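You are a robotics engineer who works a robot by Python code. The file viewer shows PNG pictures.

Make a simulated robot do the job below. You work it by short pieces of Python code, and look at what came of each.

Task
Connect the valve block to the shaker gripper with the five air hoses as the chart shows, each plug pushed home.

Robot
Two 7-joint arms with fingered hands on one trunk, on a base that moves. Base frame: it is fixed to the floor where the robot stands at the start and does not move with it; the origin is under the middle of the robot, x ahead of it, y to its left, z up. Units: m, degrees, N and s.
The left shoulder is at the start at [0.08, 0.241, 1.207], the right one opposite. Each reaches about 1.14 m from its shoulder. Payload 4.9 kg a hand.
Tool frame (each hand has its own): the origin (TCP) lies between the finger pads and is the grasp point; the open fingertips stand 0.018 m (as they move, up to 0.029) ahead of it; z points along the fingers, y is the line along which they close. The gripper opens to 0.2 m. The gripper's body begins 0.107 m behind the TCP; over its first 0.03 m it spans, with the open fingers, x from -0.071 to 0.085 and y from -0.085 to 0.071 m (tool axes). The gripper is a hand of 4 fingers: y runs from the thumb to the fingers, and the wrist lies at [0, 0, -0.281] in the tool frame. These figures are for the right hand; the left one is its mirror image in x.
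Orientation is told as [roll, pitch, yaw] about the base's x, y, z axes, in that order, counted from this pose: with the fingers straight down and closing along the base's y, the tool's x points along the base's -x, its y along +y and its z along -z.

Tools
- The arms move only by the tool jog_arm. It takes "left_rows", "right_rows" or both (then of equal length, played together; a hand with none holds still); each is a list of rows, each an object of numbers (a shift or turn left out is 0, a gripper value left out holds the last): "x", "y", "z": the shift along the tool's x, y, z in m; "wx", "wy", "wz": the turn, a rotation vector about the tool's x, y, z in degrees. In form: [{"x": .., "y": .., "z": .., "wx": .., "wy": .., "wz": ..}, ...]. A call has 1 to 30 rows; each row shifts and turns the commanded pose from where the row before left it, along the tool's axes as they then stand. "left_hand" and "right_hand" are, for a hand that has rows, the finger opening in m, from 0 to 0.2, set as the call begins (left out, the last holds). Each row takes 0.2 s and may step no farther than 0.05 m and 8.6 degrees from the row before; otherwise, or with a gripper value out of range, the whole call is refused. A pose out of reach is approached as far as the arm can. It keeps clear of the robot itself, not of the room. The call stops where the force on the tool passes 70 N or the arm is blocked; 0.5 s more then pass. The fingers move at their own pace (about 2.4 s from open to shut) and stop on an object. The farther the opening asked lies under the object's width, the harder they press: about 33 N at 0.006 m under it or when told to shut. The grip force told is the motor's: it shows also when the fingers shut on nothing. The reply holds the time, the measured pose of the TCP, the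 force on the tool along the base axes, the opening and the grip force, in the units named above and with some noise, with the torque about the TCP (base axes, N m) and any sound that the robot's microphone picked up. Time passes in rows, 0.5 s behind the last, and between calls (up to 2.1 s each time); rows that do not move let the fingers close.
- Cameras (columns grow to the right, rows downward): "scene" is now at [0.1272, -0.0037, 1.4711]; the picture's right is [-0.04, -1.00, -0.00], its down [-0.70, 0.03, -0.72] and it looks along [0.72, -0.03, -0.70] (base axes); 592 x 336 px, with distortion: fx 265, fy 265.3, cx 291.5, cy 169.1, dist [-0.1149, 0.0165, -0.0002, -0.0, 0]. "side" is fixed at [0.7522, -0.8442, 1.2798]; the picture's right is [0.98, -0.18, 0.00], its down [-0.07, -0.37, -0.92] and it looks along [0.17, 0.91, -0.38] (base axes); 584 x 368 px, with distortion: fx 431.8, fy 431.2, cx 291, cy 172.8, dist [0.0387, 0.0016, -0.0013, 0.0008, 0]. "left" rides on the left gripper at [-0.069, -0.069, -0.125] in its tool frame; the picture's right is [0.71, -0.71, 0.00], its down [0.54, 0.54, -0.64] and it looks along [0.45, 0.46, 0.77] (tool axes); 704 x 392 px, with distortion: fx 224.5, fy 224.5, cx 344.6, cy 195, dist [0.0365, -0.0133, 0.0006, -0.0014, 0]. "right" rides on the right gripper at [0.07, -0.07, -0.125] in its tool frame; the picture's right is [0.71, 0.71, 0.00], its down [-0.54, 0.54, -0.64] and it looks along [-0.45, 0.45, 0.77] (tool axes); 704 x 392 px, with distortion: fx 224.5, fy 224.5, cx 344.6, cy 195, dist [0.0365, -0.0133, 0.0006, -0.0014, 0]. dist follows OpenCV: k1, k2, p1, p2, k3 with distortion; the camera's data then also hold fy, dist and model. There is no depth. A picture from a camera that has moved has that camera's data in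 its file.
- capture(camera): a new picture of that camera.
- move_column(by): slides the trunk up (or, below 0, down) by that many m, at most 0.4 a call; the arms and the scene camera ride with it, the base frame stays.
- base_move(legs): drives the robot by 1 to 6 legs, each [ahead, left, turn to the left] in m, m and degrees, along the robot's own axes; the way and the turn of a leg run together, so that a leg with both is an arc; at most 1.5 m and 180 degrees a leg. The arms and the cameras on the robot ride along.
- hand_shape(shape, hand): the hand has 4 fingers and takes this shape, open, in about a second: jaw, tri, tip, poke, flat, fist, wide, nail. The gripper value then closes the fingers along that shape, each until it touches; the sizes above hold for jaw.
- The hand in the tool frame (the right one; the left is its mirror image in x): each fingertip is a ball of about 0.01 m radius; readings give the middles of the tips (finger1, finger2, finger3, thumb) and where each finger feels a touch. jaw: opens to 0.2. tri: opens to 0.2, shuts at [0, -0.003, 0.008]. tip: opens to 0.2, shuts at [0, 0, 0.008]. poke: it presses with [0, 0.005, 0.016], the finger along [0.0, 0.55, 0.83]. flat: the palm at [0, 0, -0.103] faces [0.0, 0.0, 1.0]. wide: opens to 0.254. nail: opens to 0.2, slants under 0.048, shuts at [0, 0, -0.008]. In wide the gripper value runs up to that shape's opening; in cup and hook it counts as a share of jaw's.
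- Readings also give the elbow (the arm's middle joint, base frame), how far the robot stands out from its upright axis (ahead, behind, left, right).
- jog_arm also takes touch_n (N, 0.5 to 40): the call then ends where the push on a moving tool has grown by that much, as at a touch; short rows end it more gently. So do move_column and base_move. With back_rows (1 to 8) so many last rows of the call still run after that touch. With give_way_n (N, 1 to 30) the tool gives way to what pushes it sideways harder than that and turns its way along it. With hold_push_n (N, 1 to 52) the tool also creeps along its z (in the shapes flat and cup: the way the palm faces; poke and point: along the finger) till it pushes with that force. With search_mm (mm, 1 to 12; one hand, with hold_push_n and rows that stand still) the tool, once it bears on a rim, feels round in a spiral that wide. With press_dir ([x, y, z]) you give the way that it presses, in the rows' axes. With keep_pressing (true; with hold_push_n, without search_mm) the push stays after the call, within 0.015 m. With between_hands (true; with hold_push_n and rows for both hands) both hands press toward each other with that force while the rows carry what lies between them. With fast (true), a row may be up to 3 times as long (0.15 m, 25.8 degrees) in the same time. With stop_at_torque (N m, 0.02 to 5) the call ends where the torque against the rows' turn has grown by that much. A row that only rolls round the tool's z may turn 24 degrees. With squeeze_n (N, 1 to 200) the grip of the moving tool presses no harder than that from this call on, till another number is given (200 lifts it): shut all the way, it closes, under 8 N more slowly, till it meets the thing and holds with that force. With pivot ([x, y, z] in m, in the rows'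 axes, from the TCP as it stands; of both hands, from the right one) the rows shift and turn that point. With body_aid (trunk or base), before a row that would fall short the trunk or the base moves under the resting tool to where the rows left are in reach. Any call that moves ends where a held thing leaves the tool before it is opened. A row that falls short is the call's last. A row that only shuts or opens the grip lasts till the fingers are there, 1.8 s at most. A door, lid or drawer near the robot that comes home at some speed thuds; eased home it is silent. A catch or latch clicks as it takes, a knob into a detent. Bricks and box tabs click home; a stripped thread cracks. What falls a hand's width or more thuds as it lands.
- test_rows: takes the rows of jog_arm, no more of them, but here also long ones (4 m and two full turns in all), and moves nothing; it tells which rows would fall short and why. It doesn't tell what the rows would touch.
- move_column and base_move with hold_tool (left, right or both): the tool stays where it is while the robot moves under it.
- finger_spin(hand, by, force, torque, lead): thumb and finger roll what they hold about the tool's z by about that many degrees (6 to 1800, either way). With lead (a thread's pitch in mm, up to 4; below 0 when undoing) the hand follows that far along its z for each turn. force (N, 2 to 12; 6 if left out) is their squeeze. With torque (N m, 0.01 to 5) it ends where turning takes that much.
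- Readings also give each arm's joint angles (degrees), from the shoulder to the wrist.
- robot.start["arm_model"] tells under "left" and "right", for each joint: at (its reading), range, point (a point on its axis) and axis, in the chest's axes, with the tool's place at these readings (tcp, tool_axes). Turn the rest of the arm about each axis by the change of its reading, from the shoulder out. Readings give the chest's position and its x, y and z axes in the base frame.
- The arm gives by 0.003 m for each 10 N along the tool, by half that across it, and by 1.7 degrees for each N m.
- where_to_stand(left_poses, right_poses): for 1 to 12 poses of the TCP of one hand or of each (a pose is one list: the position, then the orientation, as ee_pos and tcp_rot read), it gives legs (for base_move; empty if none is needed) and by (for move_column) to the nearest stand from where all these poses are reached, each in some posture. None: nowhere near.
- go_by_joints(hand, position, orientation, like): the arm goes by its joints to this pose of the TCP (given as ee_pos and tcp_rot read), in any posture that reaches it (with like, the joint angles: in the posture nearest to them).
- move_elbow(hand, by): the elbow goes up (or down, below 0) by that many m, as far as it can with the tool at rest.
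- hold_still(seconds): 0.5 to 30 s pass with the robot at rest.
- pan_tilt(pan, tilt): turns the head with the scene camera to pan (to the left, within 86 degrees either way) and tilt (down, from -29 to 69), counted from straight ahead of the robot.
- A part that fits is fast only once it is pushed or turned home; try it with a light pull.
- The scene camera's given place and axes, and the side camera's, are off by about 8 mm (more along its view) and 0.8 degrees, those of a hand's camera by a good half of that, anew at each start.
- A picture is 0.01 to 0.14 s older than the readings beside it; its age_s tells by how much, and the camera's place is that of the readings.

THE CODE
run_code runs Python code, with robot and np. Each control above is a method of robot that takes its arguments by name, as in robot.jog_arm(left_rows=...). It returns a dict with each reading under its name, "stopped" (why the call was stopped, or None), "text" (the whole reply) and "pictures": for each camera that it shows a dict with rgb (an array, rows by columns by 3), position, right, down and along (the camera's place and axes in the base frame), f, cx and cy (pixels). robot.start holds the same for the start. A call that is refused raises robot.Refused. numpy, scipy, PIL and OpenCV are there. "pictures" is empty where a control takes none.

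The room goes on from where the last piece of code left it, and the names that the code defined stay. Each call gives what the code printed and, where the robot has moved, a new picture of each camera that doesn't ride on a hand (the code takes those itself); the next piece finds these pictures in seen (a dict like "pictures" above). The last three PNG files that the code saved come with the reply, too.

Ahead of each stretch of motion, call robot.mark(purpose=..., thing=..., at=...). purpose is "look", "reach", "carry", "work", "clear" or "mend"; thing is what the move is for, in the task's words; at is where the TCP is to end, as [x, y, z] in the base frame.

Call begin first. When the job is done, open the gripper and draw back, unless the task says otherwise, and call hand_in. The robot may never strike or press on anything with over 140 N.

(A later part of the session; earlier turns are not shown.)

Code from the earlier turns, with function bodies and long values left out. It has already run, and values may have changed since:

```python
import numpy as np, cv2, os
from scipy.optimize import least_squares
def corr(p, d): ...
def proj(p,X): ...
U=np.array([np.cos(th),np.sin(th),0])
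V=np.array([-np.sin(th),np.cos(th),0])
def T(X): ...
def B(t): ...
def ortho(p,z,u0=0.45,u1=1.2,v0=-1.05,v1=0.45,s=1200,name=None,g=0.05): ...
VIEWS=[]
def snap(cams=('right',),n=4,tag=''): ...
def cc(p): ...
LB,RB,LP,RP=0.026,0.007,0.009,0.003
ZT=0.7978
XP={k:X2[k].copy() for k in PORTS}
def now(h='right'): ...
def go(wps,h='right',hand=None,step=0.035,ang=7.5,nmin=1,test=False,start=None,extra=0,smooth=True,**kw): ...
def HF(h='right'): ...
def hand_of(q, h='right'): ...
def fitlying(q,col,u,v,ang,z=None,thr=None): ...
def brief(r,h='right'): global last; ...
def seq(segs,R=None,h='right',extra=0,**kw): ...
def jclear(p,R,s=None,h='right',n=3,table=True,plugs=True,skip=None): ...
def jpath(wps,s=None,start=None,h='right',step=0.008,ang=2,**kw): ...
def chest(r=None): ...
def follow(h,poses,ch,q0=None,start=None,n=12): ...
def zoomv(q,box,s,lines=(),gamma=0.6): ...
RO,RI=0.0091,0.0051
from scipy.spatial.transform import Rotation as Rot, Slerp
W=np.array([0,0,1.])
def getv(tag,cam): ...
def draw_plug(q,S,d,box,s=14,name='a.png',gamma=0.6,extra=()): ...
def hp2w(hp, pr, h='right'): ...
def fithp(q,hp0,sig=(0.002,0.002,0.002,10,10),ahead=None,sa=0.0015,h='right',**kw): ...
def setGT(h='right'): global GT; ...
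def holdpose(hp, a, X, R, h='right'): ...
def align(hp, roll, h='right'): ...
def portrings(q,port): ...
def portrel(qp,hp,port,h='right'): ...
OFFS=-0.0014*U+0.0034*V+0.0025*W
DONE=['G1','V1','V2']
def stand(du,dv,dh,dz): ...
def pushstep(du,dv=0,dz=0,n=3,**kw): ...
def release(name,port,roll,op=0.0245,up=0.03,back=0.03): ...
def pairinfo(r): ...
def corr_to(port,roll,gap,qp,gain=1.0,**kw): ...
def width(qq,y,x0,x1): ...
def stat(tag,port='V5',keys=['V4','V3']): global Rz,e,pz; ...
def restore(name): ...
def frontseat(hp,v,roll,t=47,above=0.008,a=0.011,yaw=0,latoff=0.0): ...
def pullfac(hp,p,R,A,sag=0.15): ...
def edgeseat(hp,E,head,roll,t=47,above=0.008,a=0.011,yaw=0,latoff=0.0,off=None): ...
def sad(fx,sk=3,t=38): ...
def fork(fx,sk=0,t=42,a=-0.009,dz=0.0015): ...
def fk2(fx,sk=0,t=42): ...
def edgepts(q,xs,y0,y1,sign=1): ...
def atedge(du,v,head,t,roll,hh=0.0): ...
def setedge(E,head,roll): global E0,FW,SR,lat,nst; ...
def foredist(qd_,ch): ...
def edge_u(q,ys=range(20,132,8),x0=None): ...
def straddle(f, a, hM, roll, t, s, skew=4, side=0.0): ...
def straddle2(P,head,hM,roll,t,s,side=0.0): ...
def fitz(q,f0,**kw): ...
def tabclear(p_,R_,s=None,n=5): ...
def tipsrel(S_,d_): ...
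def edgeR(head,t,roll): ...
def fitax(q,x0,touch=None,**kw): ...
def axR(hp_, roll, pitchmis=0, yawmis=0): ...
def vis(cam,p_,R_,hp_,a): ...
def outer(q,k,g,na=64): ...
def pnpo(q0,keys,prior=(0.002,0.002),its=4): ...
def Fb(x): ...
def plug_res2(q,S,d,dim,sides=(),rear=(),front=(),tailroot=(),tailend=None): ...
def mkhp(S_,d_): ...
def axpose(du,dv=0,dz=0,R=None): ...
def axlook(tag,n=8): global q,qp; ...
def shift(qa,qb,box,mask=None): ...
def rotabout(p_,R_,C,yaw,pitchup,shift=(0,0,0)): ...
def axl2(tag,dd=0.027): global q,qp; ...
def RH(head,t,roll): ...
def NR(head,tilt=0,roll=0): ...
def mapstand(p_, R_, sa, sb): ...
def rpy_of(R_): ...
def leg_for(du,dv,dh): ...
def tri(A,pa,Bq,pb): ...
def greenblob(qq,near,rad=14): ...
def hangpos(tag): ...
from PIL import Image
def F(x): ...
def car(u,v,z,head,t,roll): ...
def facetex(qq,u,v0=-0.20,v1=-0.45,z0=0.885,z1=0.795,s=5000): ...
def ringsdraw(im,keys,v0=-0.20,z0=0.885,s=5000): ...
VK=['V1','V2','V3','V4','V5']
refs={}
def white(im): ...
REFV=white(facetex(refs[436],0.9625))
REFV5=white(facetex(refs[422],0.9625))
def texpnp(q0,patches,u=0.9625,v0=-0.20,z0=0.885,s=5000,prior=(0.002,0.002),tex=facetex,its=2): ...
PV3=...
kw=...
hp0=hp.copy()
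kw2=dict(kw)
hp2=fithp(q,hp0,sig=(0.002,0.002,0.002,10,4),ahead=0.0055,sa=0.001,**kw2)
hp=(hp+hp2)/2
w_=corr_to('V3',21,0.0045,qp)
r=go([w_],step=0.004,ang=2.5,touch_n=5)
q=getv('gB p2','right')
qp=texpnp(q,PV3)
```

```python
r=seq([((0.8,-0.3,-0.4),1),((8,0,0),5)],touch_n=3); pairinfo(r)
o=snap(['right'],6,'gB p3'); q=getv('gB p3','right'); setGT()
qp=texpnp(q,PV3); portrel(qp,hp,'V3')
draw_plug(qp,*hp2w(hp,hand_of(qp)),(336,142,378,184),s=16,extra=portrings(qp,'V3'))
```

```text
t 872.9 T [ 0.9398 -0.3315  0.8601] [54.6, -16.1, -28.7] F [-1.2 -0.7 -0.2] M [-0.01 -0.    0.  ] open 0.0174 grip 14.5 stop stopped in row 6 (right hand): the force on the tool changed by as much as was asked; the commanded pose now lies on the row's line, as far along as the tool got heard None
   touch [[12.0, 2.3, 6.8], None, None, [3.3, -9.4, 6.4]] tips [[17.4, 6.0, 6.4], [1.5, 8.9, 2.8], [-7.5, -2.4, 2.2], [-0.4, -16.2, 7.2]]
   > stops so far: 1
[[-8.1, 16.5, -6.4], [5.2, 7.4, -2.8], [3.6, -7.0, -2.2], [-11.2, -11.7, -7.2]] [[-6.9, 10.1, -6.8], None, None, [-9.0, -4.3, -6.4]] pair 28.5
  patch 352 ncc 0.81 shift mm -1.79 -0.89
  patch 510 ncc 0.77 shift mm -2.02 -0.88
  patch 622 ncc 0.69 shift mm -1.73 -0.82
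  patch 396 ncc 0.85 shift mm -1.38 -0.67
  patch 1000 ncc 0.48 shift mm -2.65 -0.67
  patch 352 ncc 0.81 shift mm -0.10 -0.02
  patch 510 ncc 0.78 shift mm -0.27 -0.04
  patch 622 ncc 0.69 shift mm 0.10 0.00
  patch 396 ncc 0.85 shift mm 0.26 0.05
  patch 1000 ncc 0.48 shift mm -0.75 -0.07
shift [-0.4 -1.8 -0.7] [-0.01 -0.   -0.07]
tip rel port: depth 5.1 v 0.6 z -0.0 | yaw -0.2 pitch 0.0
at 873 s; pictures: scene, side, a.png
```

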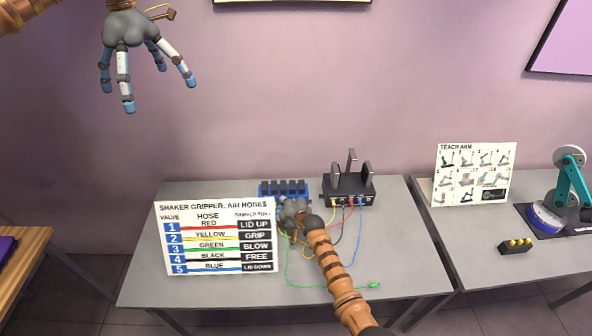

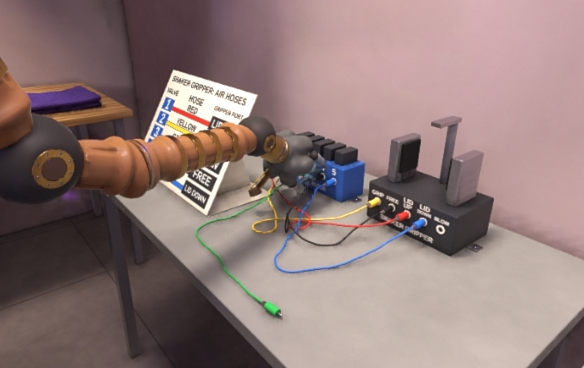

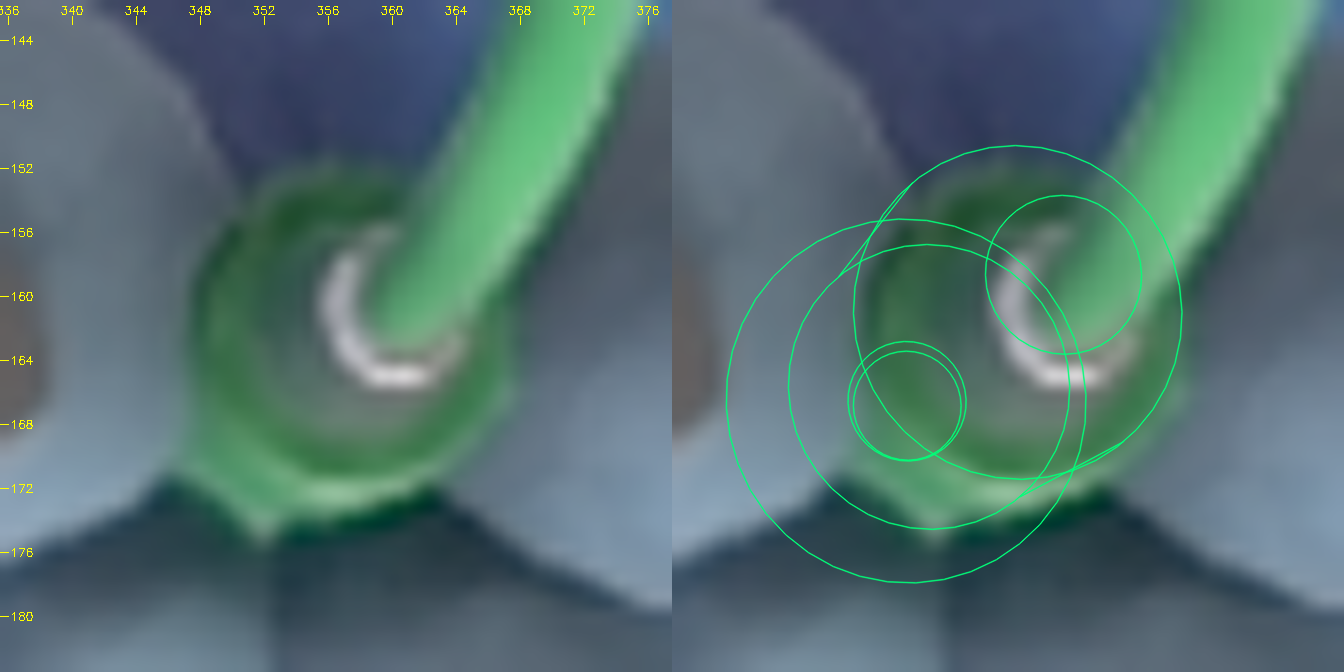

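```python
r=pushstep(5.5,-0.3,0,n=4,squeeze_n=26,touch_n=14)
o=snap(['right'],6,'gB p4'); q=getv('gB p4','right'); setGT()
qp=texpnp(q,PV3); portrel(qp,hp,'V3')
draw_plug(qp,*hp2w(hp,hand_of(qp)),(336,142,378,184),s=16,extra=portrings(qp,'V3'))
```

```text
t 874.1 T [ 0.9417 -0.3306  0.8611] [54.5, -16.0, -28.8] F [-7.1  1.   3. ] M [-0.    0.01  0.  ] open 0.0166 grip 26.2 stop None heard None
   touch [[11.2, 3.4, 5.9], None, None, [1.7, -10.0, 6.9]] tips [[15.6, 5.6, 7.3], [2.3, 8.2, 2.5], [-7.1, -3.5, 1.4], [0.0, -14.5, 7.6]]
   > stops so far: 1
    [[-7.1, 15.0, -7.3], [4.2, 7.4, -2.5], [2.5, -7.5, -1.4], [-10.3, -10.3, -7.6]] [[-5.5, 10.3, -5.9], None, None, [-8.3, -5.9, -6.9]]
  patch 352 ncc 0.78 shift mm -2.60 -1.89
  patch 510 ncc 0.77 shift mm -2.51 -1.76
  patch 622 ncc 0.68 shift mm -1.96 -1.72
  patch 396 ncc 0.64 shift mm -1.80 -1.99
  patch 1000 ncc 0.42 shift mm -2.25 -2.32
  patch 352 ncc 0.78 shift mm -0.23 -0.07
  patch 510 ncc 0.77 shift mm -0.28 -0.01
  patch 622 ncc 0.68 shift mm 0.16 -0.01
  patch 396 ncc 0.64 shift mm 0.42 0.11
  patch 1000 ncc 0.42 shift mm -0.57 -0.43
shift [ 0.8 -1.9 -1.9] [-0.01 -0.01 -0.1 ]
tip rel port: depth 6.8 v 0.3 z 0.7 | yaw -0.2 pitch -0.1
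at 874 s; pictures: scene, side, a.png
```

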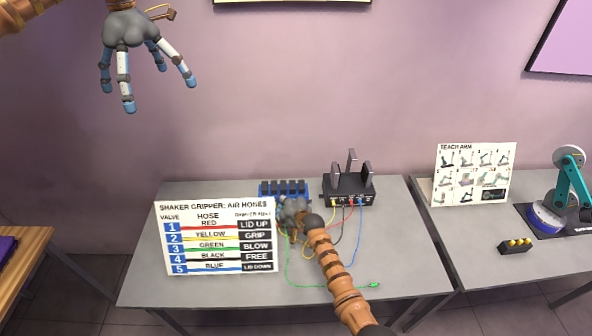

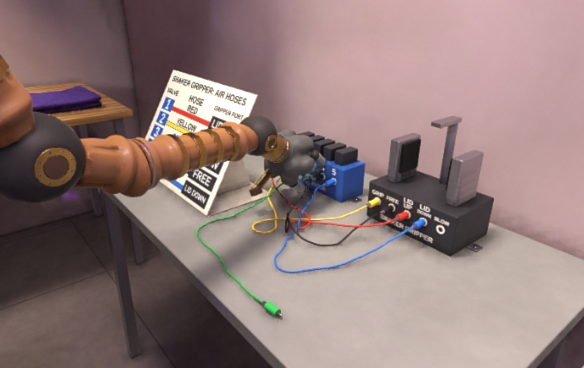

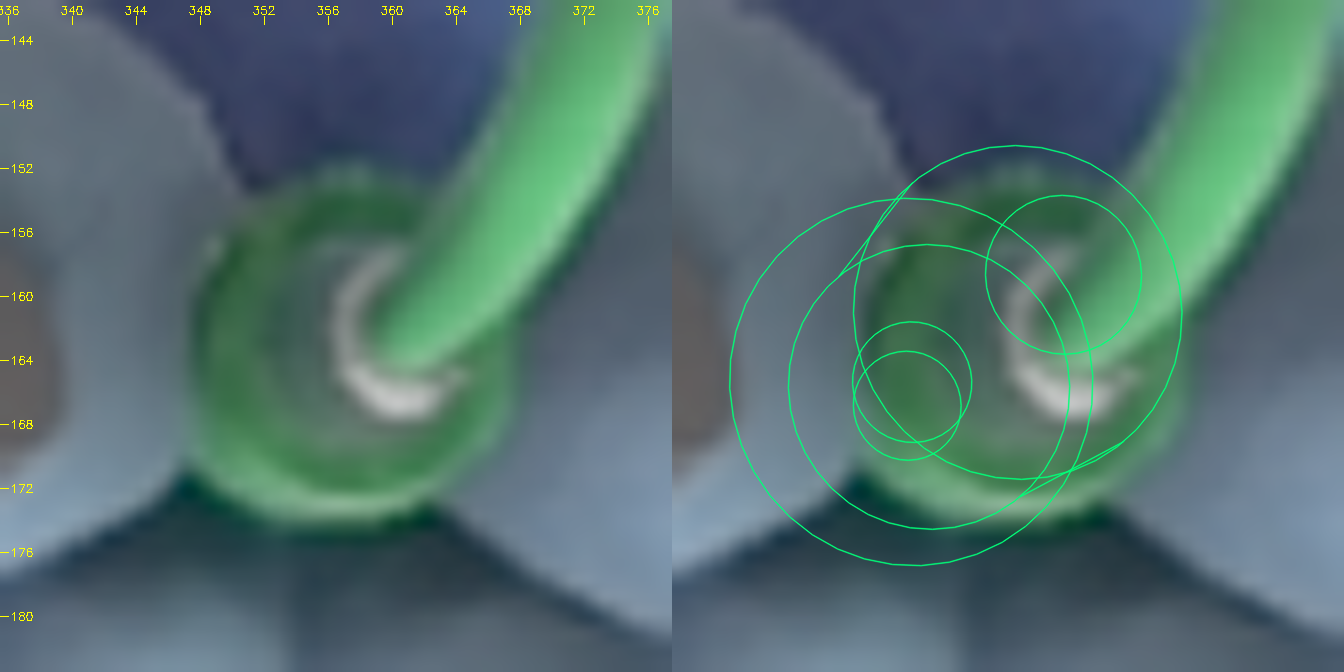

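```python
kw=dict(rear=[(347.4,163),(348.8,167.7),(352.3,171),(357.7,172.4),(363,170.8),(366.7,166.5),(367.8,162),(360,152.7),(355.5,152.6),(351,154.8),(348.2,158.7)],tailend=(360.7,162.7))
hp3=fithp(q,hp,sig=(0.002,0.002,0.002,10,10),**kw)
S,d=hp2w(hp3,hand_of(qp)); print('shoulder rel port',np.round(T(S-XP['V3'])*1000,1)); portrel(qp,hp3,'V3')
print(jclear(*hand_of(qp),None,n=5))
Image.fromarray(zoomv(q,(270,100,440,230),8)).save('c.png')
```

```text
hp [-15.3   3.7  -3.4 -13.  -58.5] sd [0.9 0.1 1.4 2.7 1.4] | pinch ahead of shoulder 6.9, axis below tip line 3.6 | world yaw 2.5 pitch -8.0 rms 0.15
shoulder rel port [-28.5   0.4   1.8]
tip rel port: depth 6.1 v 1.9 z -3.1 | yaw 2.5 pitch -7.9
[(2.4, 'plugV4', 'LR1'), (5.6, 'valve', 'UR1'), (9.7, 'plugV2', 'LL1'), (22.5, 'sol3', 'UL1'), (22.5, 'sol4', 'UR1')]
at 874 s; pictures: c.png
```

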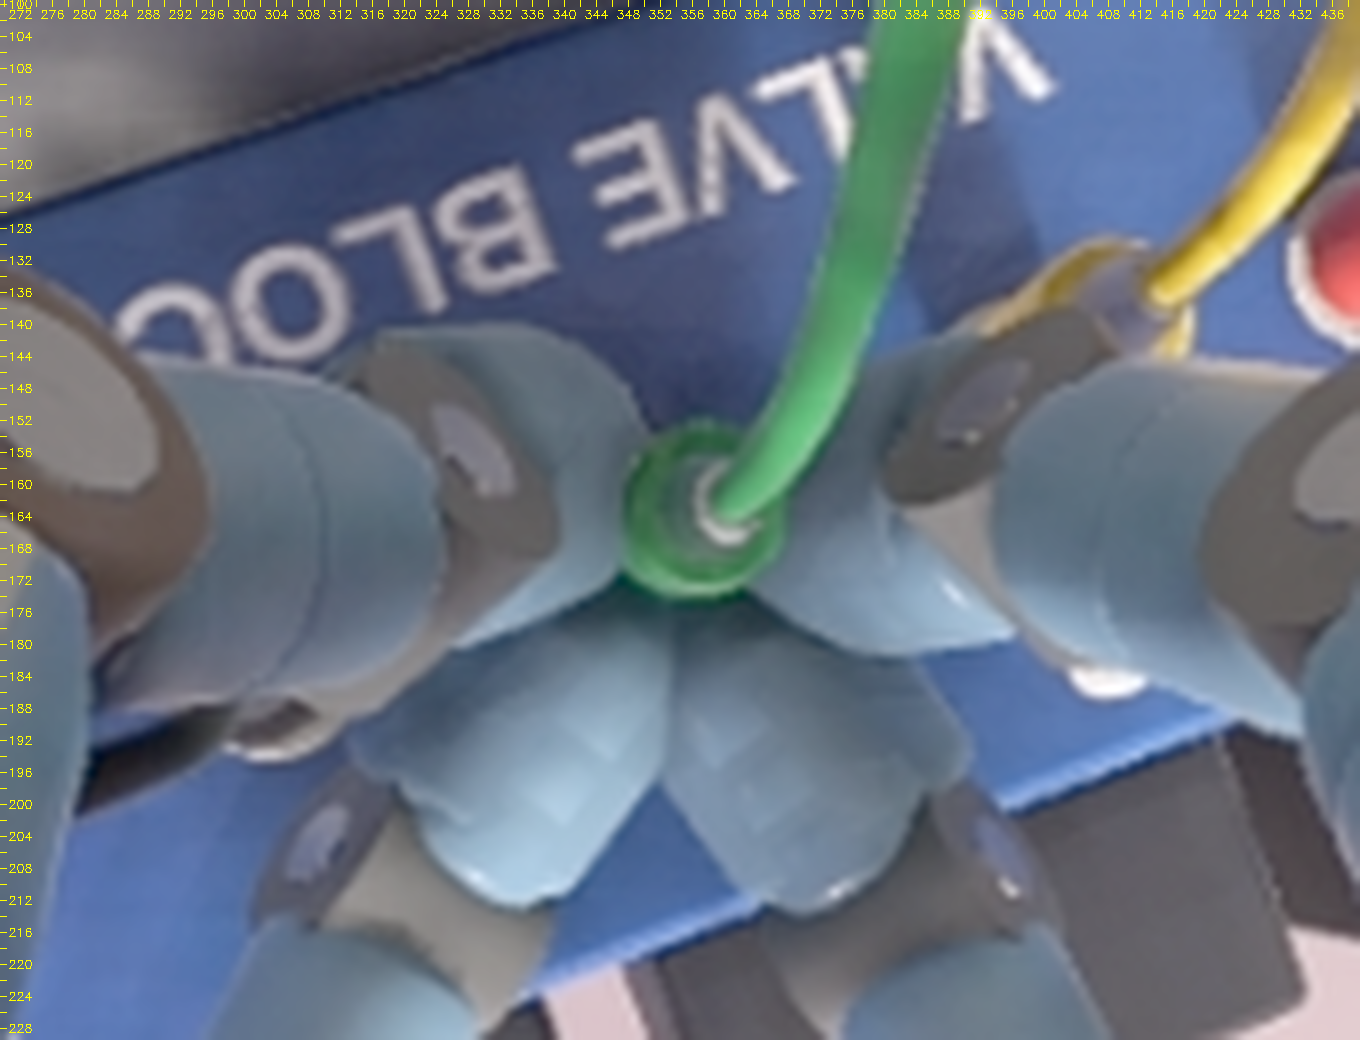

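```python
r=pushstep(3.5,-0.2,-1.3,n=3,touch_n=12)
o=snap(['right'],6,'gB p5'); q=getv('gB p5','right'); setGT()
qp=texpnp(q,PV3)
draw_plug(qp,*hp2w(hp3,hand_of(qp)),(336,142,378,184),s=16,extra=portrings(qp,'V3'))
S,d=hp2w(hp3,hand_of(qp)); print('shoulder rel port',np.round(T(S-XP['V3'])*1000,1))
```

```text
t 875.2 T [ 0.9455 -0.3315  0.8612] [54.6, -15.8, -28.7] F [-12.5   0.5   4.8] M [ 0.08 -0.03  0.01] open 0.0168 grip 25.9 stop None heard None
   touch [[10.8, 2.4, 5.5], [3.5, 4.9, 7.4], None, [2.2, -9.6, 6.5]] tips [[15.6, 5.6, 7.3], [2.4, 7.8, 2.3], [-7.1, -3.5, 1.4], [0.0, -14.5, 7.6]]
   > stops so far: 1
    [[-7.1, 15.0, -7.3], [3.8, 7.2, -2.3], [2.5, -7.5, -1.4], [-10.3, -10.3, -7.6]] [[-5.9, 9.3, -5.5], [1.0, 5.9, -7.4], None, [-8.3, -5.2, -6.5]]
  patch 352 ncc 0.80 shift mm -3.46 -1.93
  patch 510 ncc 0.79 shift mm -3.32 -1.95
  patch 622 ncc 0.72 shift mm -2.80 -1.92
  patch 396 ncc 0.64 shift mm -2.80 -2.26
  patch 1000 ncc 0.43 shift mm -3.04 -2.58
  patch 352 ncc 0.80 shift mm -0.17 0.00
  patch 510 ncc 0.79 shift mm -0.24 -0.04
  patch 622 ncc 0.71 shift mm 0.13 -0.04
  patch 396 ncc 0.64 shift mm 0.23 0.06
  patch 1000 ncc 0.42 shift mm -0.62 -0.38
shift [ 1.1 -2.7 -2.2] [-0.01 -0.01 -0.06]
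shoulder rel port [-26.7   0.3   1.5]
at 875 s; pictures: scene, side, a.png
```

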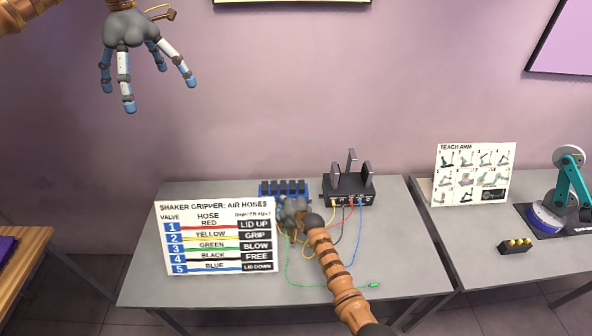

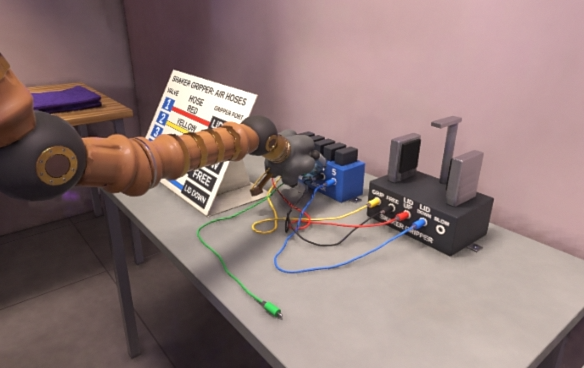

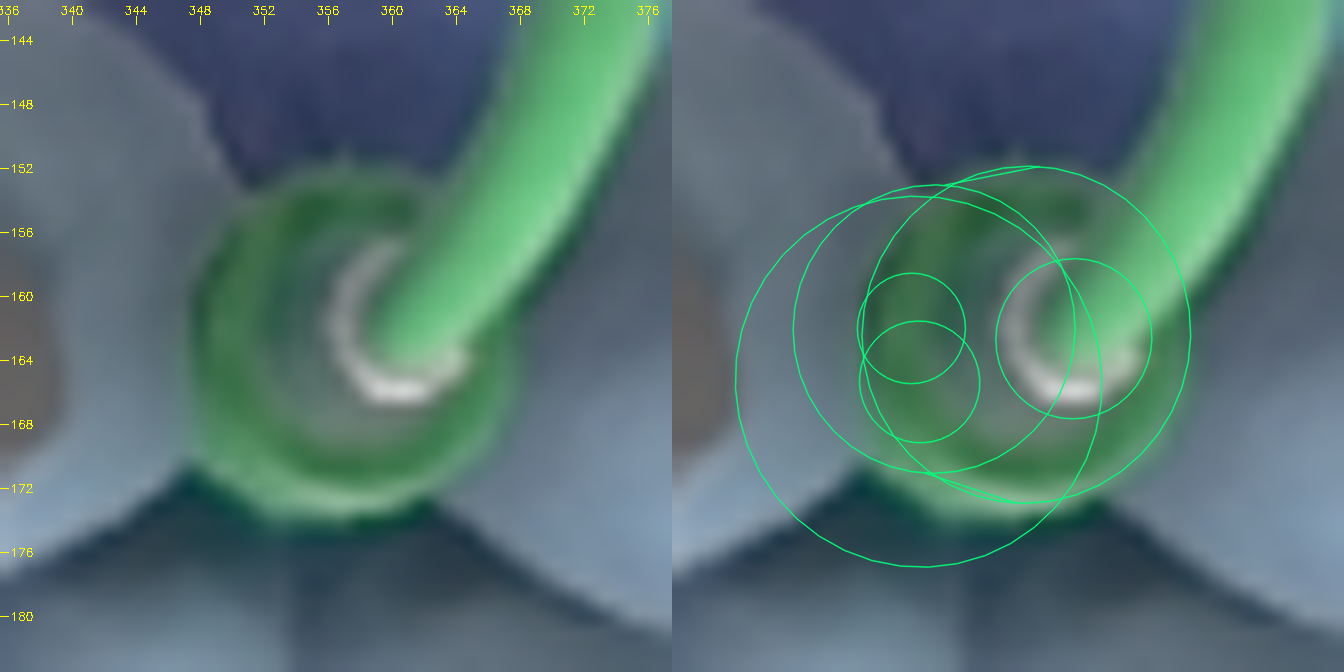

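```python
p1,R1=now('right'); pm,Rm=hand_of(qp); piv=XP['V3']+(p1-pm)
lft=R1@HF('right')@np.array([0,1,0.]); Q=Rot.from_rotvec(-lft*np.radians(4)).as_matrix()
pt=piv+Q@(p1-piv)+0.0025*U; dT=T(pt-p1)*1000; print(np.round(dT,1),jclear(pt-(p1-pm),Q@R1,None,n=4))
r=seq([(tuple(dT),3,tuple(T(-lft*4)))],extra=1,touch_n=9); pairinfo(r)
o=snap(['right'],6,'gB p6'); q=getv('gB p6','right'); setGT()
qp=texpnp(q,PV3)
draw_plug(qp,*hp2w(hp3,hand_of(qp)),(336,142,378,184),s=16,extra=portrings(qp,'V3'))
S,d=hp2w(hp3,hand_of(qp)); print('shoulder rel port',np.round(T(S-XP['V3'])*1000,1))
```

```text
[ 1.5  0.4 -1.3] [(3.6, 'plugV4', 'LR1'), (3.8, 'valve', 'UR1'), (7.3, 'plugV2', 'LL1'), (21.2, 'sol3', 'UL1')]
t 876.2 T [ 0.9459 -0.3316  0.86  ] [57.9, -17.5, -30.9] F [-8.3 -0.6  4.8] M [-0.   -0.01  0.02] open 0.0168 grip 26.2 stop None heard snap
   touch [[10.3, 3.6, 5.8], None, None, [2.3, -9.9, 7.4]] tips [[15.6, 5.6, 7.3], [2.4, 7.8, 2.3], [-7.1, -3.5, 1.4], [0.0, -14.5, 7.6]]
   > stops so far: 1
[[-7.1, 15.0, -7.3], [3.8, 7.2, -2.3], [2.5, -7.5, -1.4], [-10.3, -10.3, -7.6]] [[-4.7, 9.8, -5.8], None, None, [-8.6, -5.4, -7.4]] pair 25.4
  patch 352 ncc 0.78 shift mm -2.65 -1.98
  patch 510 ncc 0.75 shift mm -2.47 -1.73
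  patch 622 ncc 0.68 shift mm -1.87 -1.64
  patch 396 ncc 0.61 shift mm -1.78 -2.14
  patch 1000 ncc 0.44 shift mm -1.89 -2.04
  patch 352 ncc 0.78 shift mm -0.25 -0.13
  patch 510 ncc 0.75 shift mm -0.27 0.01
  patch 622 ncc 0.68 shift mm 0.17 0.04
  patch 396 ncc 0.60 shift mm 0.49 0.12
  patch 1000 ncc 0.44 shift mm -0.46 -0.15
shift [ 1.1 -1.7 -1.9] [-0.01  0.   -0.17]
shoulder rel port [-22.9   1.   -0.4]
at 876 s; pictures: scene, side, a.png
```

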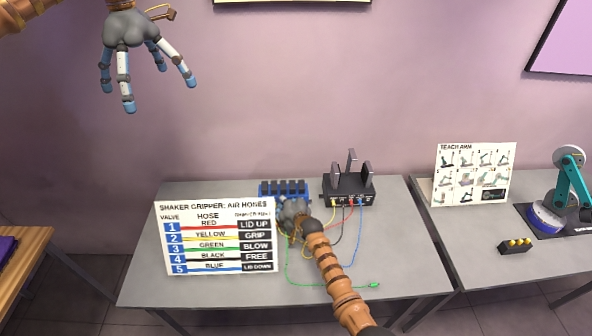

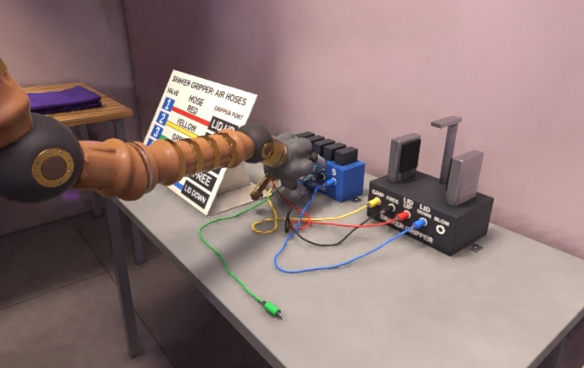

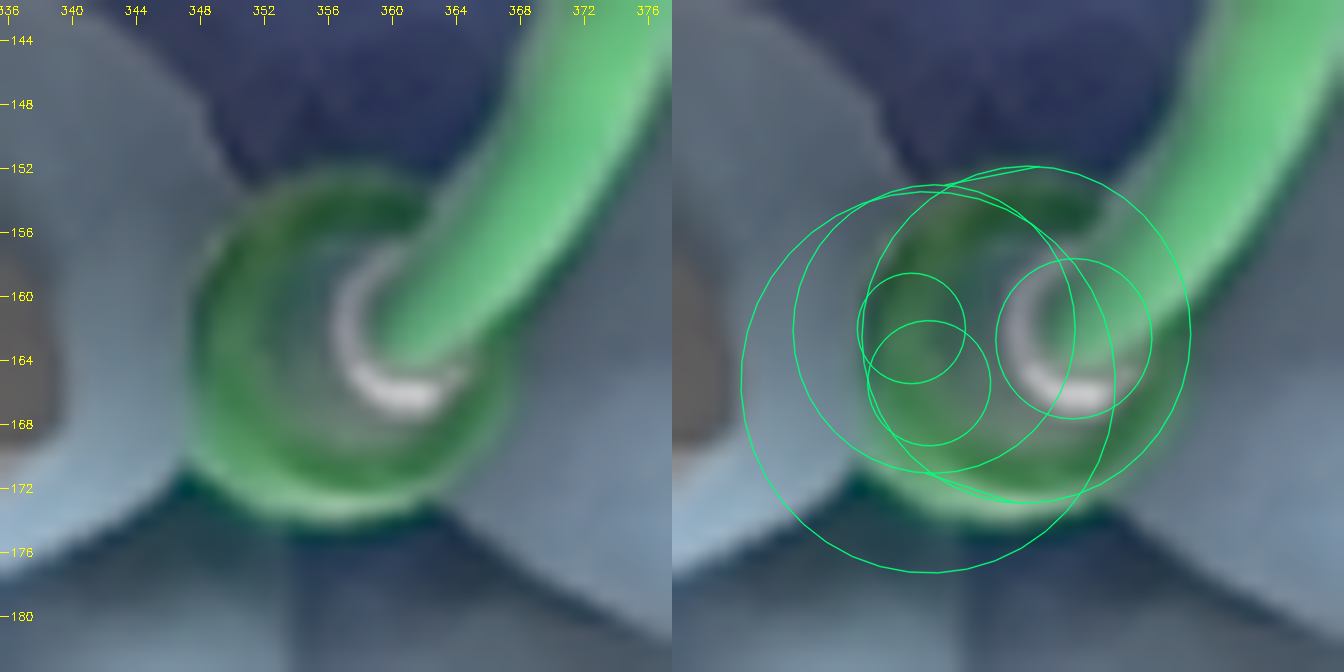

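```python
r=seq([((-4.2,0,1.0),3)],extra=3); pairinfo(r)
```

```text
t 877.5 T [ 0.9453 -0.3316  0.8601] [58.1, -17.8, -31.3] F [ 1.  -0.1  0.1] M [-0.01 -0.05 -0.03] open 0.0166 grip 25.7 stop None heard None
   touch [[10.8, 2.6, 5.2], None, None, [1.6, -9.9, 7.0]] tips [[15.6, 5.6, 7.3], [1.8, 7.2, 2.6], [-7.1, -3.5, 1.4], [0.0, -14.5, 7.6]]
   > stops so far: 1
[[-7.1, 15.0, -7.3], [3.8, 6.4, -2.6], [2.5, -7.5, -1.4], [-10.3, -10.3, -7.6]] [[-5.8, 9.5, -5.2], None, None, [-8.1, -5.9, -7.0]] pair 25.4
at 878 s; pictures: scene, side
```

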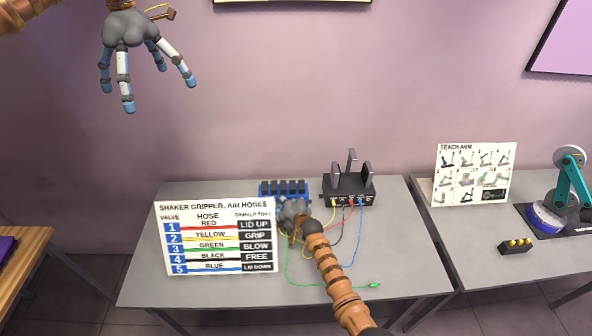

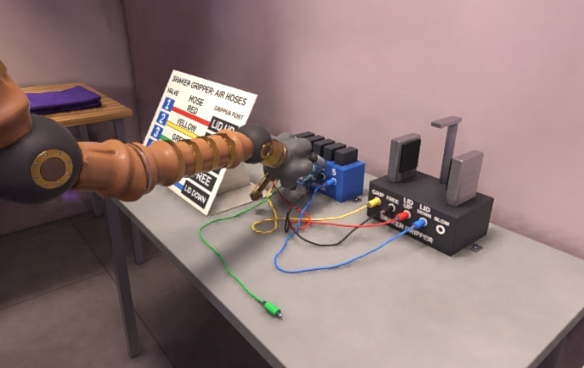

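```python
r=seq([((-1.8,0,0),2)],extra=3); pairinfo(r)
p1,R1=now('right'); n1=-V*np.sin(np.radians(21))+W*np.cos(np.radians(21))
for op in (0.022,0.0245):
  for dd in [(0,0),(0.006,0.0035),(0.014,0.0105),(0.027,0.028),(0.04,0.045)]:
    print(op,dd,jclear(p1-OFFS-dd[0]*U+dd[1]*n1,R1,op*0.9,n=4))
```

```text
t 878.6 T [ 0.9452 -0.3308  0.8601] [58.2, -17.6, -31.2] F [ 4.6  0.6 -0.2] M [-0.   -0.07 -0.03] open 0.0166 grip 26.4 stop None heard None
   touch [[11.0, 3.1, 6.1], None, None, [1.6, -10.5, 6.5]] tips [[16.6, 7.1, 6.9], [1.8, 7.2, 2.6], [-7.1, -3.5, 1.4], [0.0, -14.5, 7.6]]
   > stops so far: 1
[[-6.7, 16.8, -6.9], [3.8, 6.4, -2.6], [2.5, -7.5, -1.4], [-10.3, -10.3, -7.6]] [[-5.6, 10.0, -6.1], None, None, [-8.6, -6.3, -6.5]] pair 27.3
0.022 (0, 0) [(-15.6, 'valve', 'UR2'), (1.1, 'plugV4', 'UR2'), (1.5, 'plugV2', 'LL1'), (5.8, 'sol3', 'UL2')]
0.022 (0.006, 0.0035) [(-9.6, 'valve', 'UR2'), (3.1, 'plugV4', 'UR2'), (5.1, 'plugV2', 'LL2'), (10.2, 'sol3', 'UL2')]
0.022 (0.014, 0.0105) [(-1.6, 'valve', 'UR2'), (0.6, 'plugV4', 'LR2'), (11.6, 'plugV2', 'LL2'), (16.4, 'sol3', 'UL2')]
0.022 (0.027, 0.028) [(2.2, 'plugV4', 'LR2'), (11.4, 'valve', 'UR2'), (24.9, 'sol4', 'UR2'), (27.9, 'plugV2', 'LL2')]
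0.022 (0.04, 0.045) [(19.3, 'plugV4', 'LR2'), (27.2, 'chart', 'palm'), (27.9, 'valve', 'UR2'), (37.9, 'sol4', 'UR2')]
0.0245 (0, 0) [(-17.3, 'valve', 'UR2'), (0.1, 'plugV2', 'LL1'), (0.4, 'plugV4', 'UR2'), (3.9, 'sol3', 'UL2')]
0.0245 (0.006, 0.0035) [(-11.3, 'valve', 'UR2'), (2.8, 'plugV4', 'UR2'), (3.4, 'plugV2', 'LL2'), (8.2, 'sol3', 'UL2')]
0.0245 (0.014, 0.0105) [(-3.3, 'valve', 'UR2'), (1.5, 'plugV4', 'LR2'), (9.6, 'plugV2', 'LL2'), (14.8, 'sol4', 'UR2')]
0.0245 (0.027, 0.028) [(0.7, 'plugV4', 'LR2'), (9.8, 'valve', 'UR2'), (23.2, 'sol4', 'UR2'), (25.8, 'plugV2', 'LL2')]
0.0245 (0.04, 0.045) [(17.9, 'plugV4', 'LR2'), (26.8, 'valve', 'UR2'), (27.2, 'chart', 'palm'), (36.2, 'sol4', 'UR2')]
at 879 s; pictures: scene, side
```

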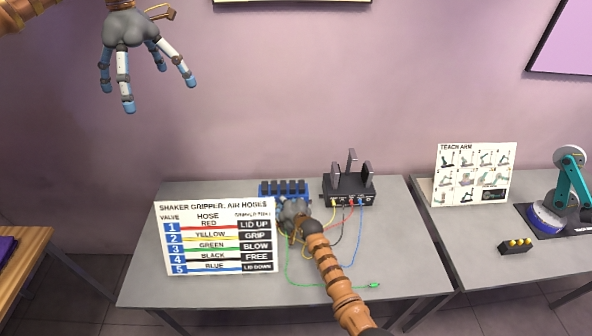

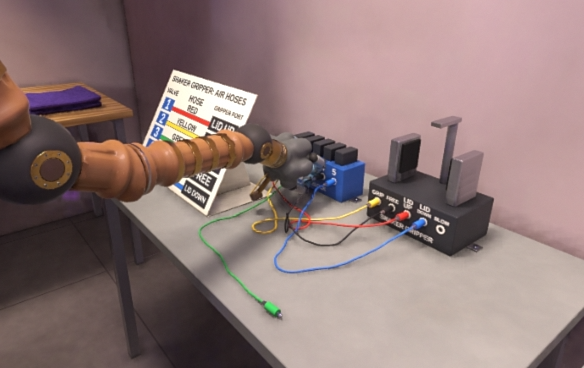

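```python
DONE.append('V3') if isinstance(DONE,list) else DONE.add('V3')
r=release('green','V3',12,op=0.023,up=0.05,back=0.04); pairinfo(r)
o=snap(['right','side','scene'],4,'V3 done'); q=getv('V3 done','right'); qs=getv('V3 done','side'); qc=getv('V3 done','scene')
Image.fromarray(zoomv(q,(250,20,480,170),6)).save('a.png')
Image.fromarray(np.hstack([ortho(qs,ZT+0.004,0.50,0.98,-0.80,-0.25,s=1300),ortho(qc,ZT+0.004,0.50,0.98,-0.80,-0.25,s=1300)])).save('b.png')
print(DONE)
```

```text
t 881.9 T [ 0.9041 -0.3402  0.9073] [57.9, -17.6, -31.1] F [-0.1  0.   0.3] M [-0.   -0.02  0.01] open 0.0225 grip 0.0 stop None heard None
   touch [] tips [[20.5, 0.2, 8.3], [0.4, 20.7, 7.5], [-23.0, -0.6, 9.6], [-0.1, -21.2, 8.6]]
   > stops so far: 1
[[-14.4, 14.6, -8.3], [14.4, 14.9, -7.5], [15.8, -16.7, -9.6], [-14.9, -15.1, -8.6]] [] pair 29.7
['G1', 'V1', 'V2', 'G2', 'G3', 'G4', 'V5', 'V4', 'V3']
at 882 s; pictures: scene, side, a.png, b.png
```

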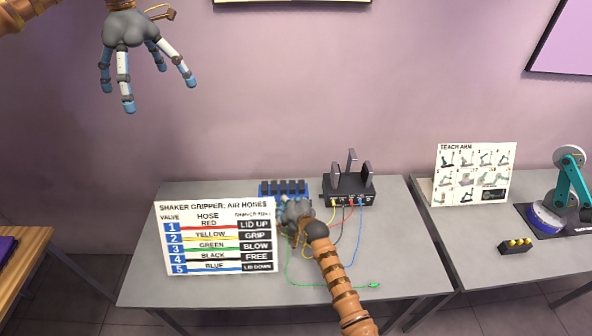

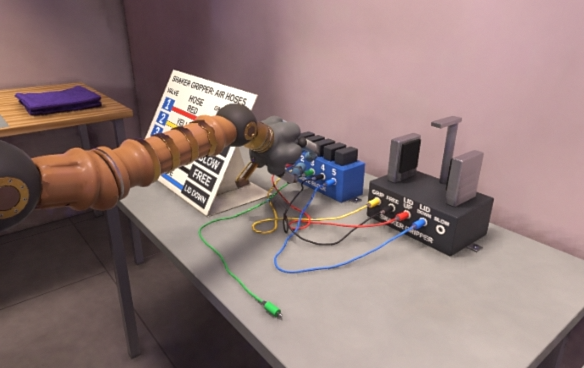

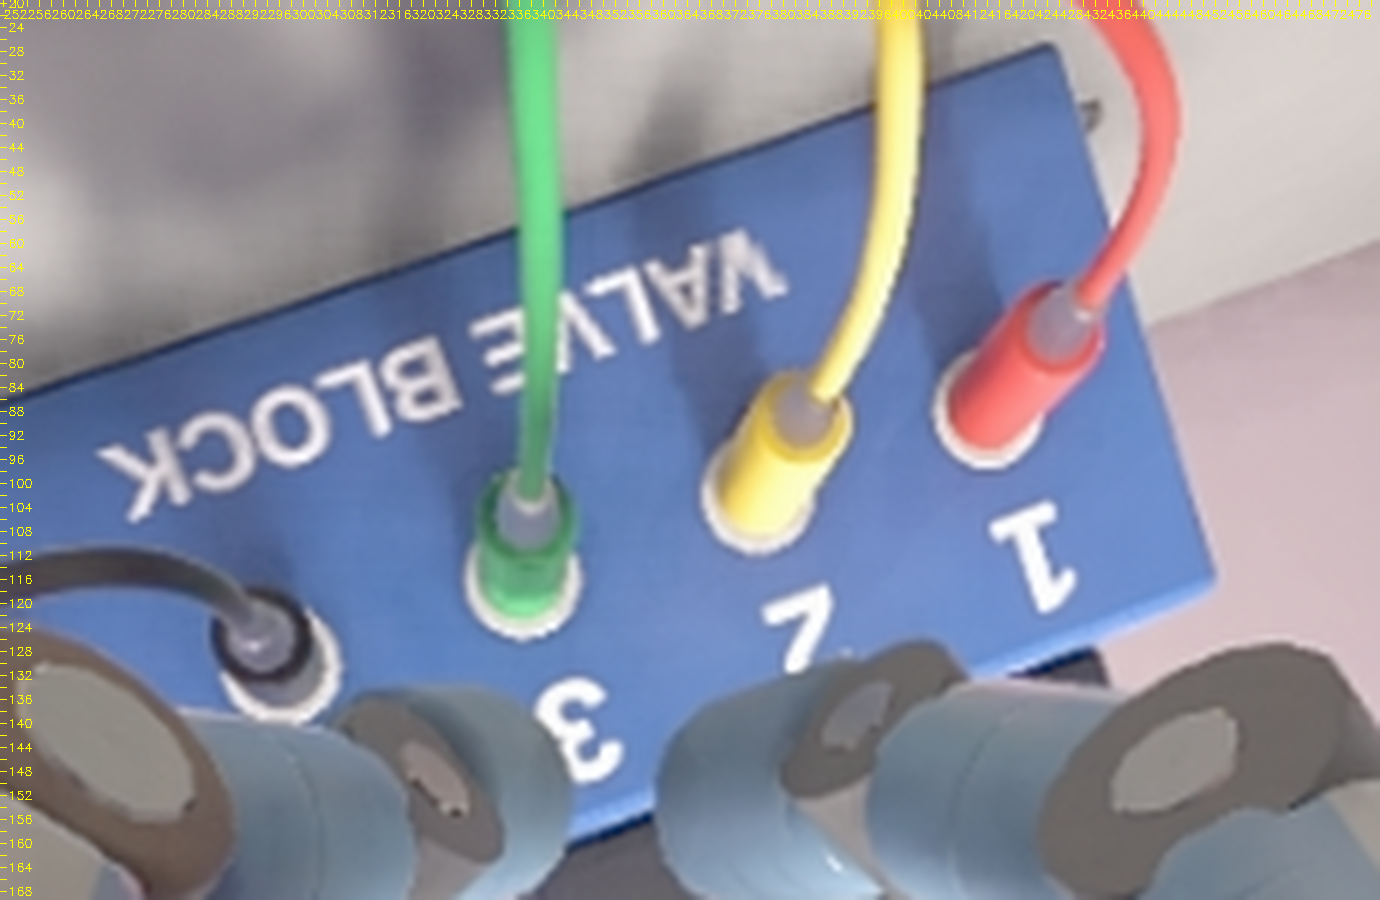

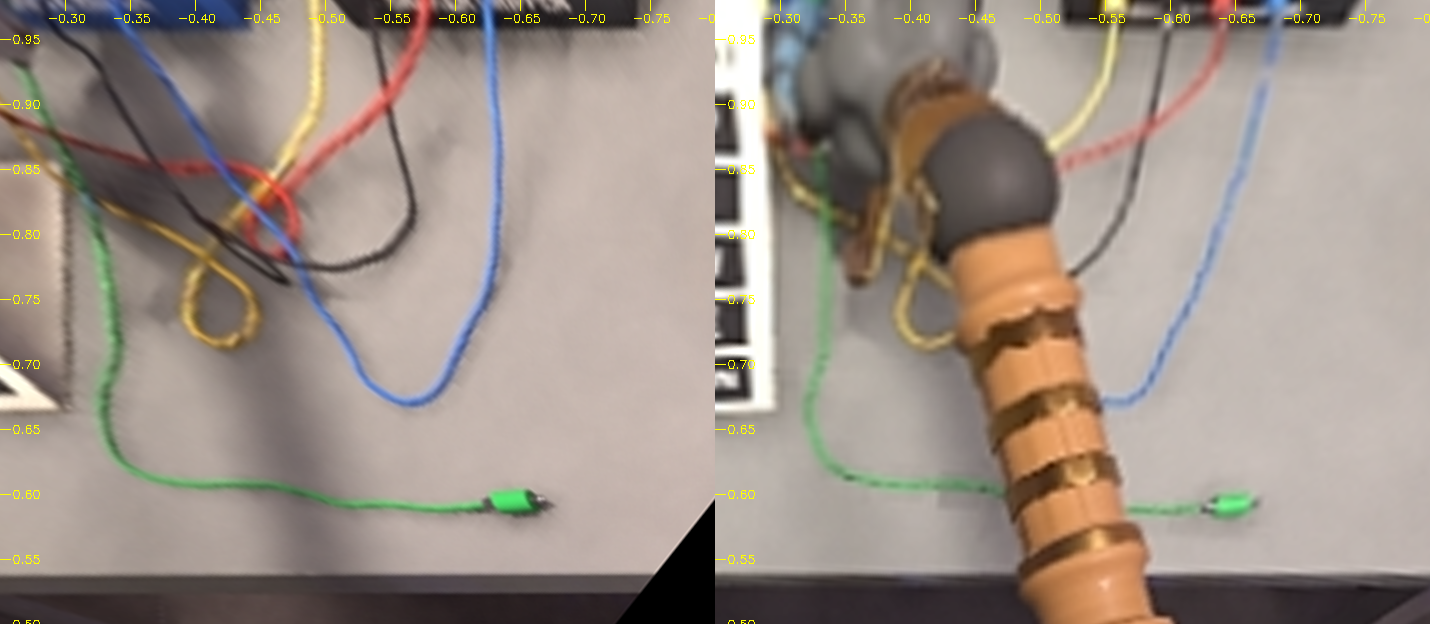

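```python
fA=fitlying(qs,'g',0.594,-0.647,-86); fA2=fitlying(qc,'g',0.594,-0.647,-86); print(np.round(fA,4),np.round(fA2,4))
ch0=chest(last); bxy=np.r_[last['robot x, y, heading'][:2],0.0]; print(T(bxy),T(ch0[0]),last['right_joint angles'])
hp_=hp.copy(); hp=np.array([-0.0165,0.0025,-0.005,-4,-49.])
UE=0.541
def plan(): 
    return [(B([0.80,-0.44,0.95]),RH(-25,45,15)),(B([0.62,-0.58,0.90]),RH(-70,42,5)),straddle2(B([0.593,-0.612,ZT+0.005]),-84,0.009,0,40,0.018),straddle2(B([0.545,-0.64,ZT+0.0066]),-87,0.003,20,49,0.028),car(0.58,-0.64,0.84,-70,46,12),car(0.66,-0.68,0.86,-30,48,15),car(0.80,-0.71,0.86,-5,48,25),holdpose(hp,LB+LP,XP['G5']+OFFS+0.009*U,align(hp,29))]
for SB in [(0,0,0,0),(0,-0.1,0,0),(-0.08,0,0,0),(0,0.1,0,0)]:
    print(SB)
    for o_ in follow('right',plan(),stand(*SB)): print('   ',o_)
```

```text
[  0.5922  -0.6474 -88.058 ] [  0.5904  -0.6462 -84.2871]
[ 0.0885 -0.3279  0.    ] [ 0.0919 -0.3227  1.5105] [-16.2, 9.0, 0.8, 83.6, 6.6, -32.9, -28.3]
(0, 0, 0, 0)
    (np.float64(0.0), 42, [-22, 2, 2, 105, -24, -66, 8], [(198, 'chart', 'fore'), (206, 'gusset-0.2', 'fore')], array([ 0.22, -0.54,  1.07]))
    (np.float64(0.0), 18, [-22, -6, 0, 109, -42, -97, 42], [(216, 'gusset-0.2', 'fore'), (233, 'chart', 'fore')], array([ 0.16, -0.57,  1.06]))
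    (np.float64(0.1), 16, [-19, -4, 2, 96, -39, -99, 52], [(191, 'chart', 'fore'), (195, 'table', 'fore')], array([ 0.18, -0.56,  1.06]))
    (np.float64(0.0), 16, [-22, -16, -1, 102, -52, -90, 76], [(163, 'table', 'fore'), (255, 'chart', 'fore')], array([ 0.09, -0.59,  1.07]))
    (np.float64(0.2), 26, [-24, -19, 5, 110, -45, -80, 50], [(208, 'table', 'fore'), (292, 'gusset-0.2', 'fore')], array([ 0.07, -0.61,  1.07]))
    (np.float64(0.0), 33, [-36, -26, 31, 113, -11, -44, 7], [(220, 'table', 'fore'), (407, 'chart', 'fore')], array([ 0.04, -0.68,  1.1 ]))
    (np.float64(0.0), 20, [-87, -37, 75, 89, 53, -27, -34], [(194, 'table', 'fore'), (357, 'base', 'fore')], array([ 0.19, -0.82,  1.15]))
    (np.float64(169.3), 1, [-106, -42, 88, 63, 81, -23, -54], [(157, 'table', 'fore'), (301, 'base', 'fore')], array([ 0.29, -0.84,  1.18]))
(0, -0.1, 0, 0)
    (np.float64(0.0), 45, [-33, 7, 2, 98, -31, -70, 19], [(198, 'chart', 'fore'), (206, 'gusset-0.2', 'fore')], array([ 0.25, -0.61,  1.07]))
    (np.float64(0.0), 10, [-36, 0, 2, 102, -43, -105, 51], [(216, 'gusset-0.2', 'fore'), (233, 'chart', 'fore')], array([ 0.2 , -0.64,  1.06]))
    (np.float64(0.1), 9, [-33, 1, 5, 91, -38, -106, 61], [(191, 'chart', 'fore'), (195, 'table', 'fore')], array([ 0.21, -0.64,  1.07]))
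    (np.float64(0.2), 9, [-37, -10, 0, 96, -50, -102, 85], [(163, 'table', 'fore'), (255, 'chart', 'fore')], array([ 0.14, -0.69,  1.06]))
    (np.float64(0.2), 14, [-38, -14, 5, 106, -47, -92, 60], [(208, 'table', 'fore'), (292, 'gusset-0.2', 'fore')], array([ 0.12, -0.71,  1.07]))
    (np.float64(0.0), 26, [-44, -25, 24, 114, -25, -52, 23], [(220, 'table', 'fore'), (407, 'chart', 'fore')], array([ 0.07, -0.78,  1.09]))
    (np.float64(0.0), 23, [-84, -26, 73, 94, 34, -33, -25], [(194, 'table', 'fore'), (357, 'base', 'fore')], array([ 0.19, -0.85,  1.11]))
    (np.float64(140.2), 1, [-106, -32, 89, 71, 70, -24, -50], [(133, 'table', 'fore'), (295, 'base', 'fore')], array([ 0.27, -0.88,  1.13]))
(-0.08, 0, 0, 0)
    (np.float64(0.0), 53, [-25, 11, 9, 93, -23, -62, 5], [(198, 'chart', 'fore'), (206, 'gusset-0.2', 'fore')], array([ 0.2 , -0.52,  1.08]))
    (np.float64(0.0), 21, [-28, 3, 10, 98, -42, -94, 39], [(216, 'gusset-0.2', 'fore'), (233, 'chart', 'fore')], array([ 0.15, -0.54,  1.07]))
    (np.float64(0.1), 19, [-26, 6, 13, 85, -41, -96, 50], [(191, 'chart', 'fore'), (195, 'table', 'fore')], array([ 0.17, -0.53,  1.07]))
    (np.float64(0.0), 20, [-29, -7, 10, 93, -51, -88, 74], [(163, 'table', 'fore'), (255, 'chart', 'fore')], array([ 0.08, -0.58,  1.06]))
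    (np.float64(0.2), 28, [-29, -9, 14, 102, -44, -79, 47], [(208, 'table', 'fore'), (292, 'gusset-0.2', 'fore')], array([ 0.06, -0.59,  1.06]))
    (np.float64(0.0), 39, [-32, -13, 34, 105, -7, -45, -7], [(220, 'table', 'fore'), (407, 'chart', 'fore')], array([ 0.04, -0.62,  1.07]))
    (np.float64(0.0), 44, [-16, 19, 55, 76, 34, -61, -83], [(194, 'table', 'fore'), (357, 'base', 'fore')], array([ 0.26, -0.55,  1.1 ]))
    (np.float64(0.1), 30, [6, 44, 51, 32, 29, -51, -102], [(172, 'table', 'fore'), (229, 'base', 'fore')], array([ 0.41, -0.63,  1.21]))
(0, 0.1, 0, 0)
    (np.float64(0.0), 39, [-11, -2, 3, 108, -15, -62, -4], [(198, 'chart', 'fore'), (206, 'gusset-0.2', 'fore')], array([ 0.2 , -0.46,  1.06]))
    (np.float64(0.0), 27, [-9, -10, 1, 112, -40, -88, 32], [(216, 'gusset-0.2', 'fore'), (233, 'chart', 'fore')], array([ 0.13, -0.47,  1.06]))
    (np.float64(0.1), 24, [-6, -6, 2, 99, -40, -91, 42], [(191, 'chart', 'fore'), (195, 'table', 'fore')], array([ 0.16, -0.47,  1.06]))
    (np.float64(0.0), 25, [-7, -19, 1, 104, -52, -76, 66], [(163, 'table', 'fore'), (255, 'chart', 'fore')], array([ 0.06, -0.48,  1.08]))
    (np.float64(0.0), 36, [-10, -21, 8, 111, -40, -68, 38], [(208, 'table', 'fore'), (292, 'gusset-0.2', 'fore')], array([ 0.05, -0.49,  1.08]))
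    (np.float64(0.0), 34, [-30, -24, 41, 109, 8, -40, -16], [(220, 'table', 'fore'), (407, 'chart', 'fore')], array([ 0.05, -0.57,  1.09]))
    (np.float64(0.0), 20, [-87, -31, 92, 80, 69, -38, -62], [(194, 'table', 'fore'), (357, 'base', 'fore')], array([ 0.2 , -0.7 ,  1.13]))
    (np.float64(160.4), 1, [-106, -52, 79, 54, 117, -21, -77], [(164, 'table', 'fore'), (321, 'base', 'fore')], array([ 0.3 , -0.78,  1.23]))
at 882 s; pictures: none, as the robot has not moved
```

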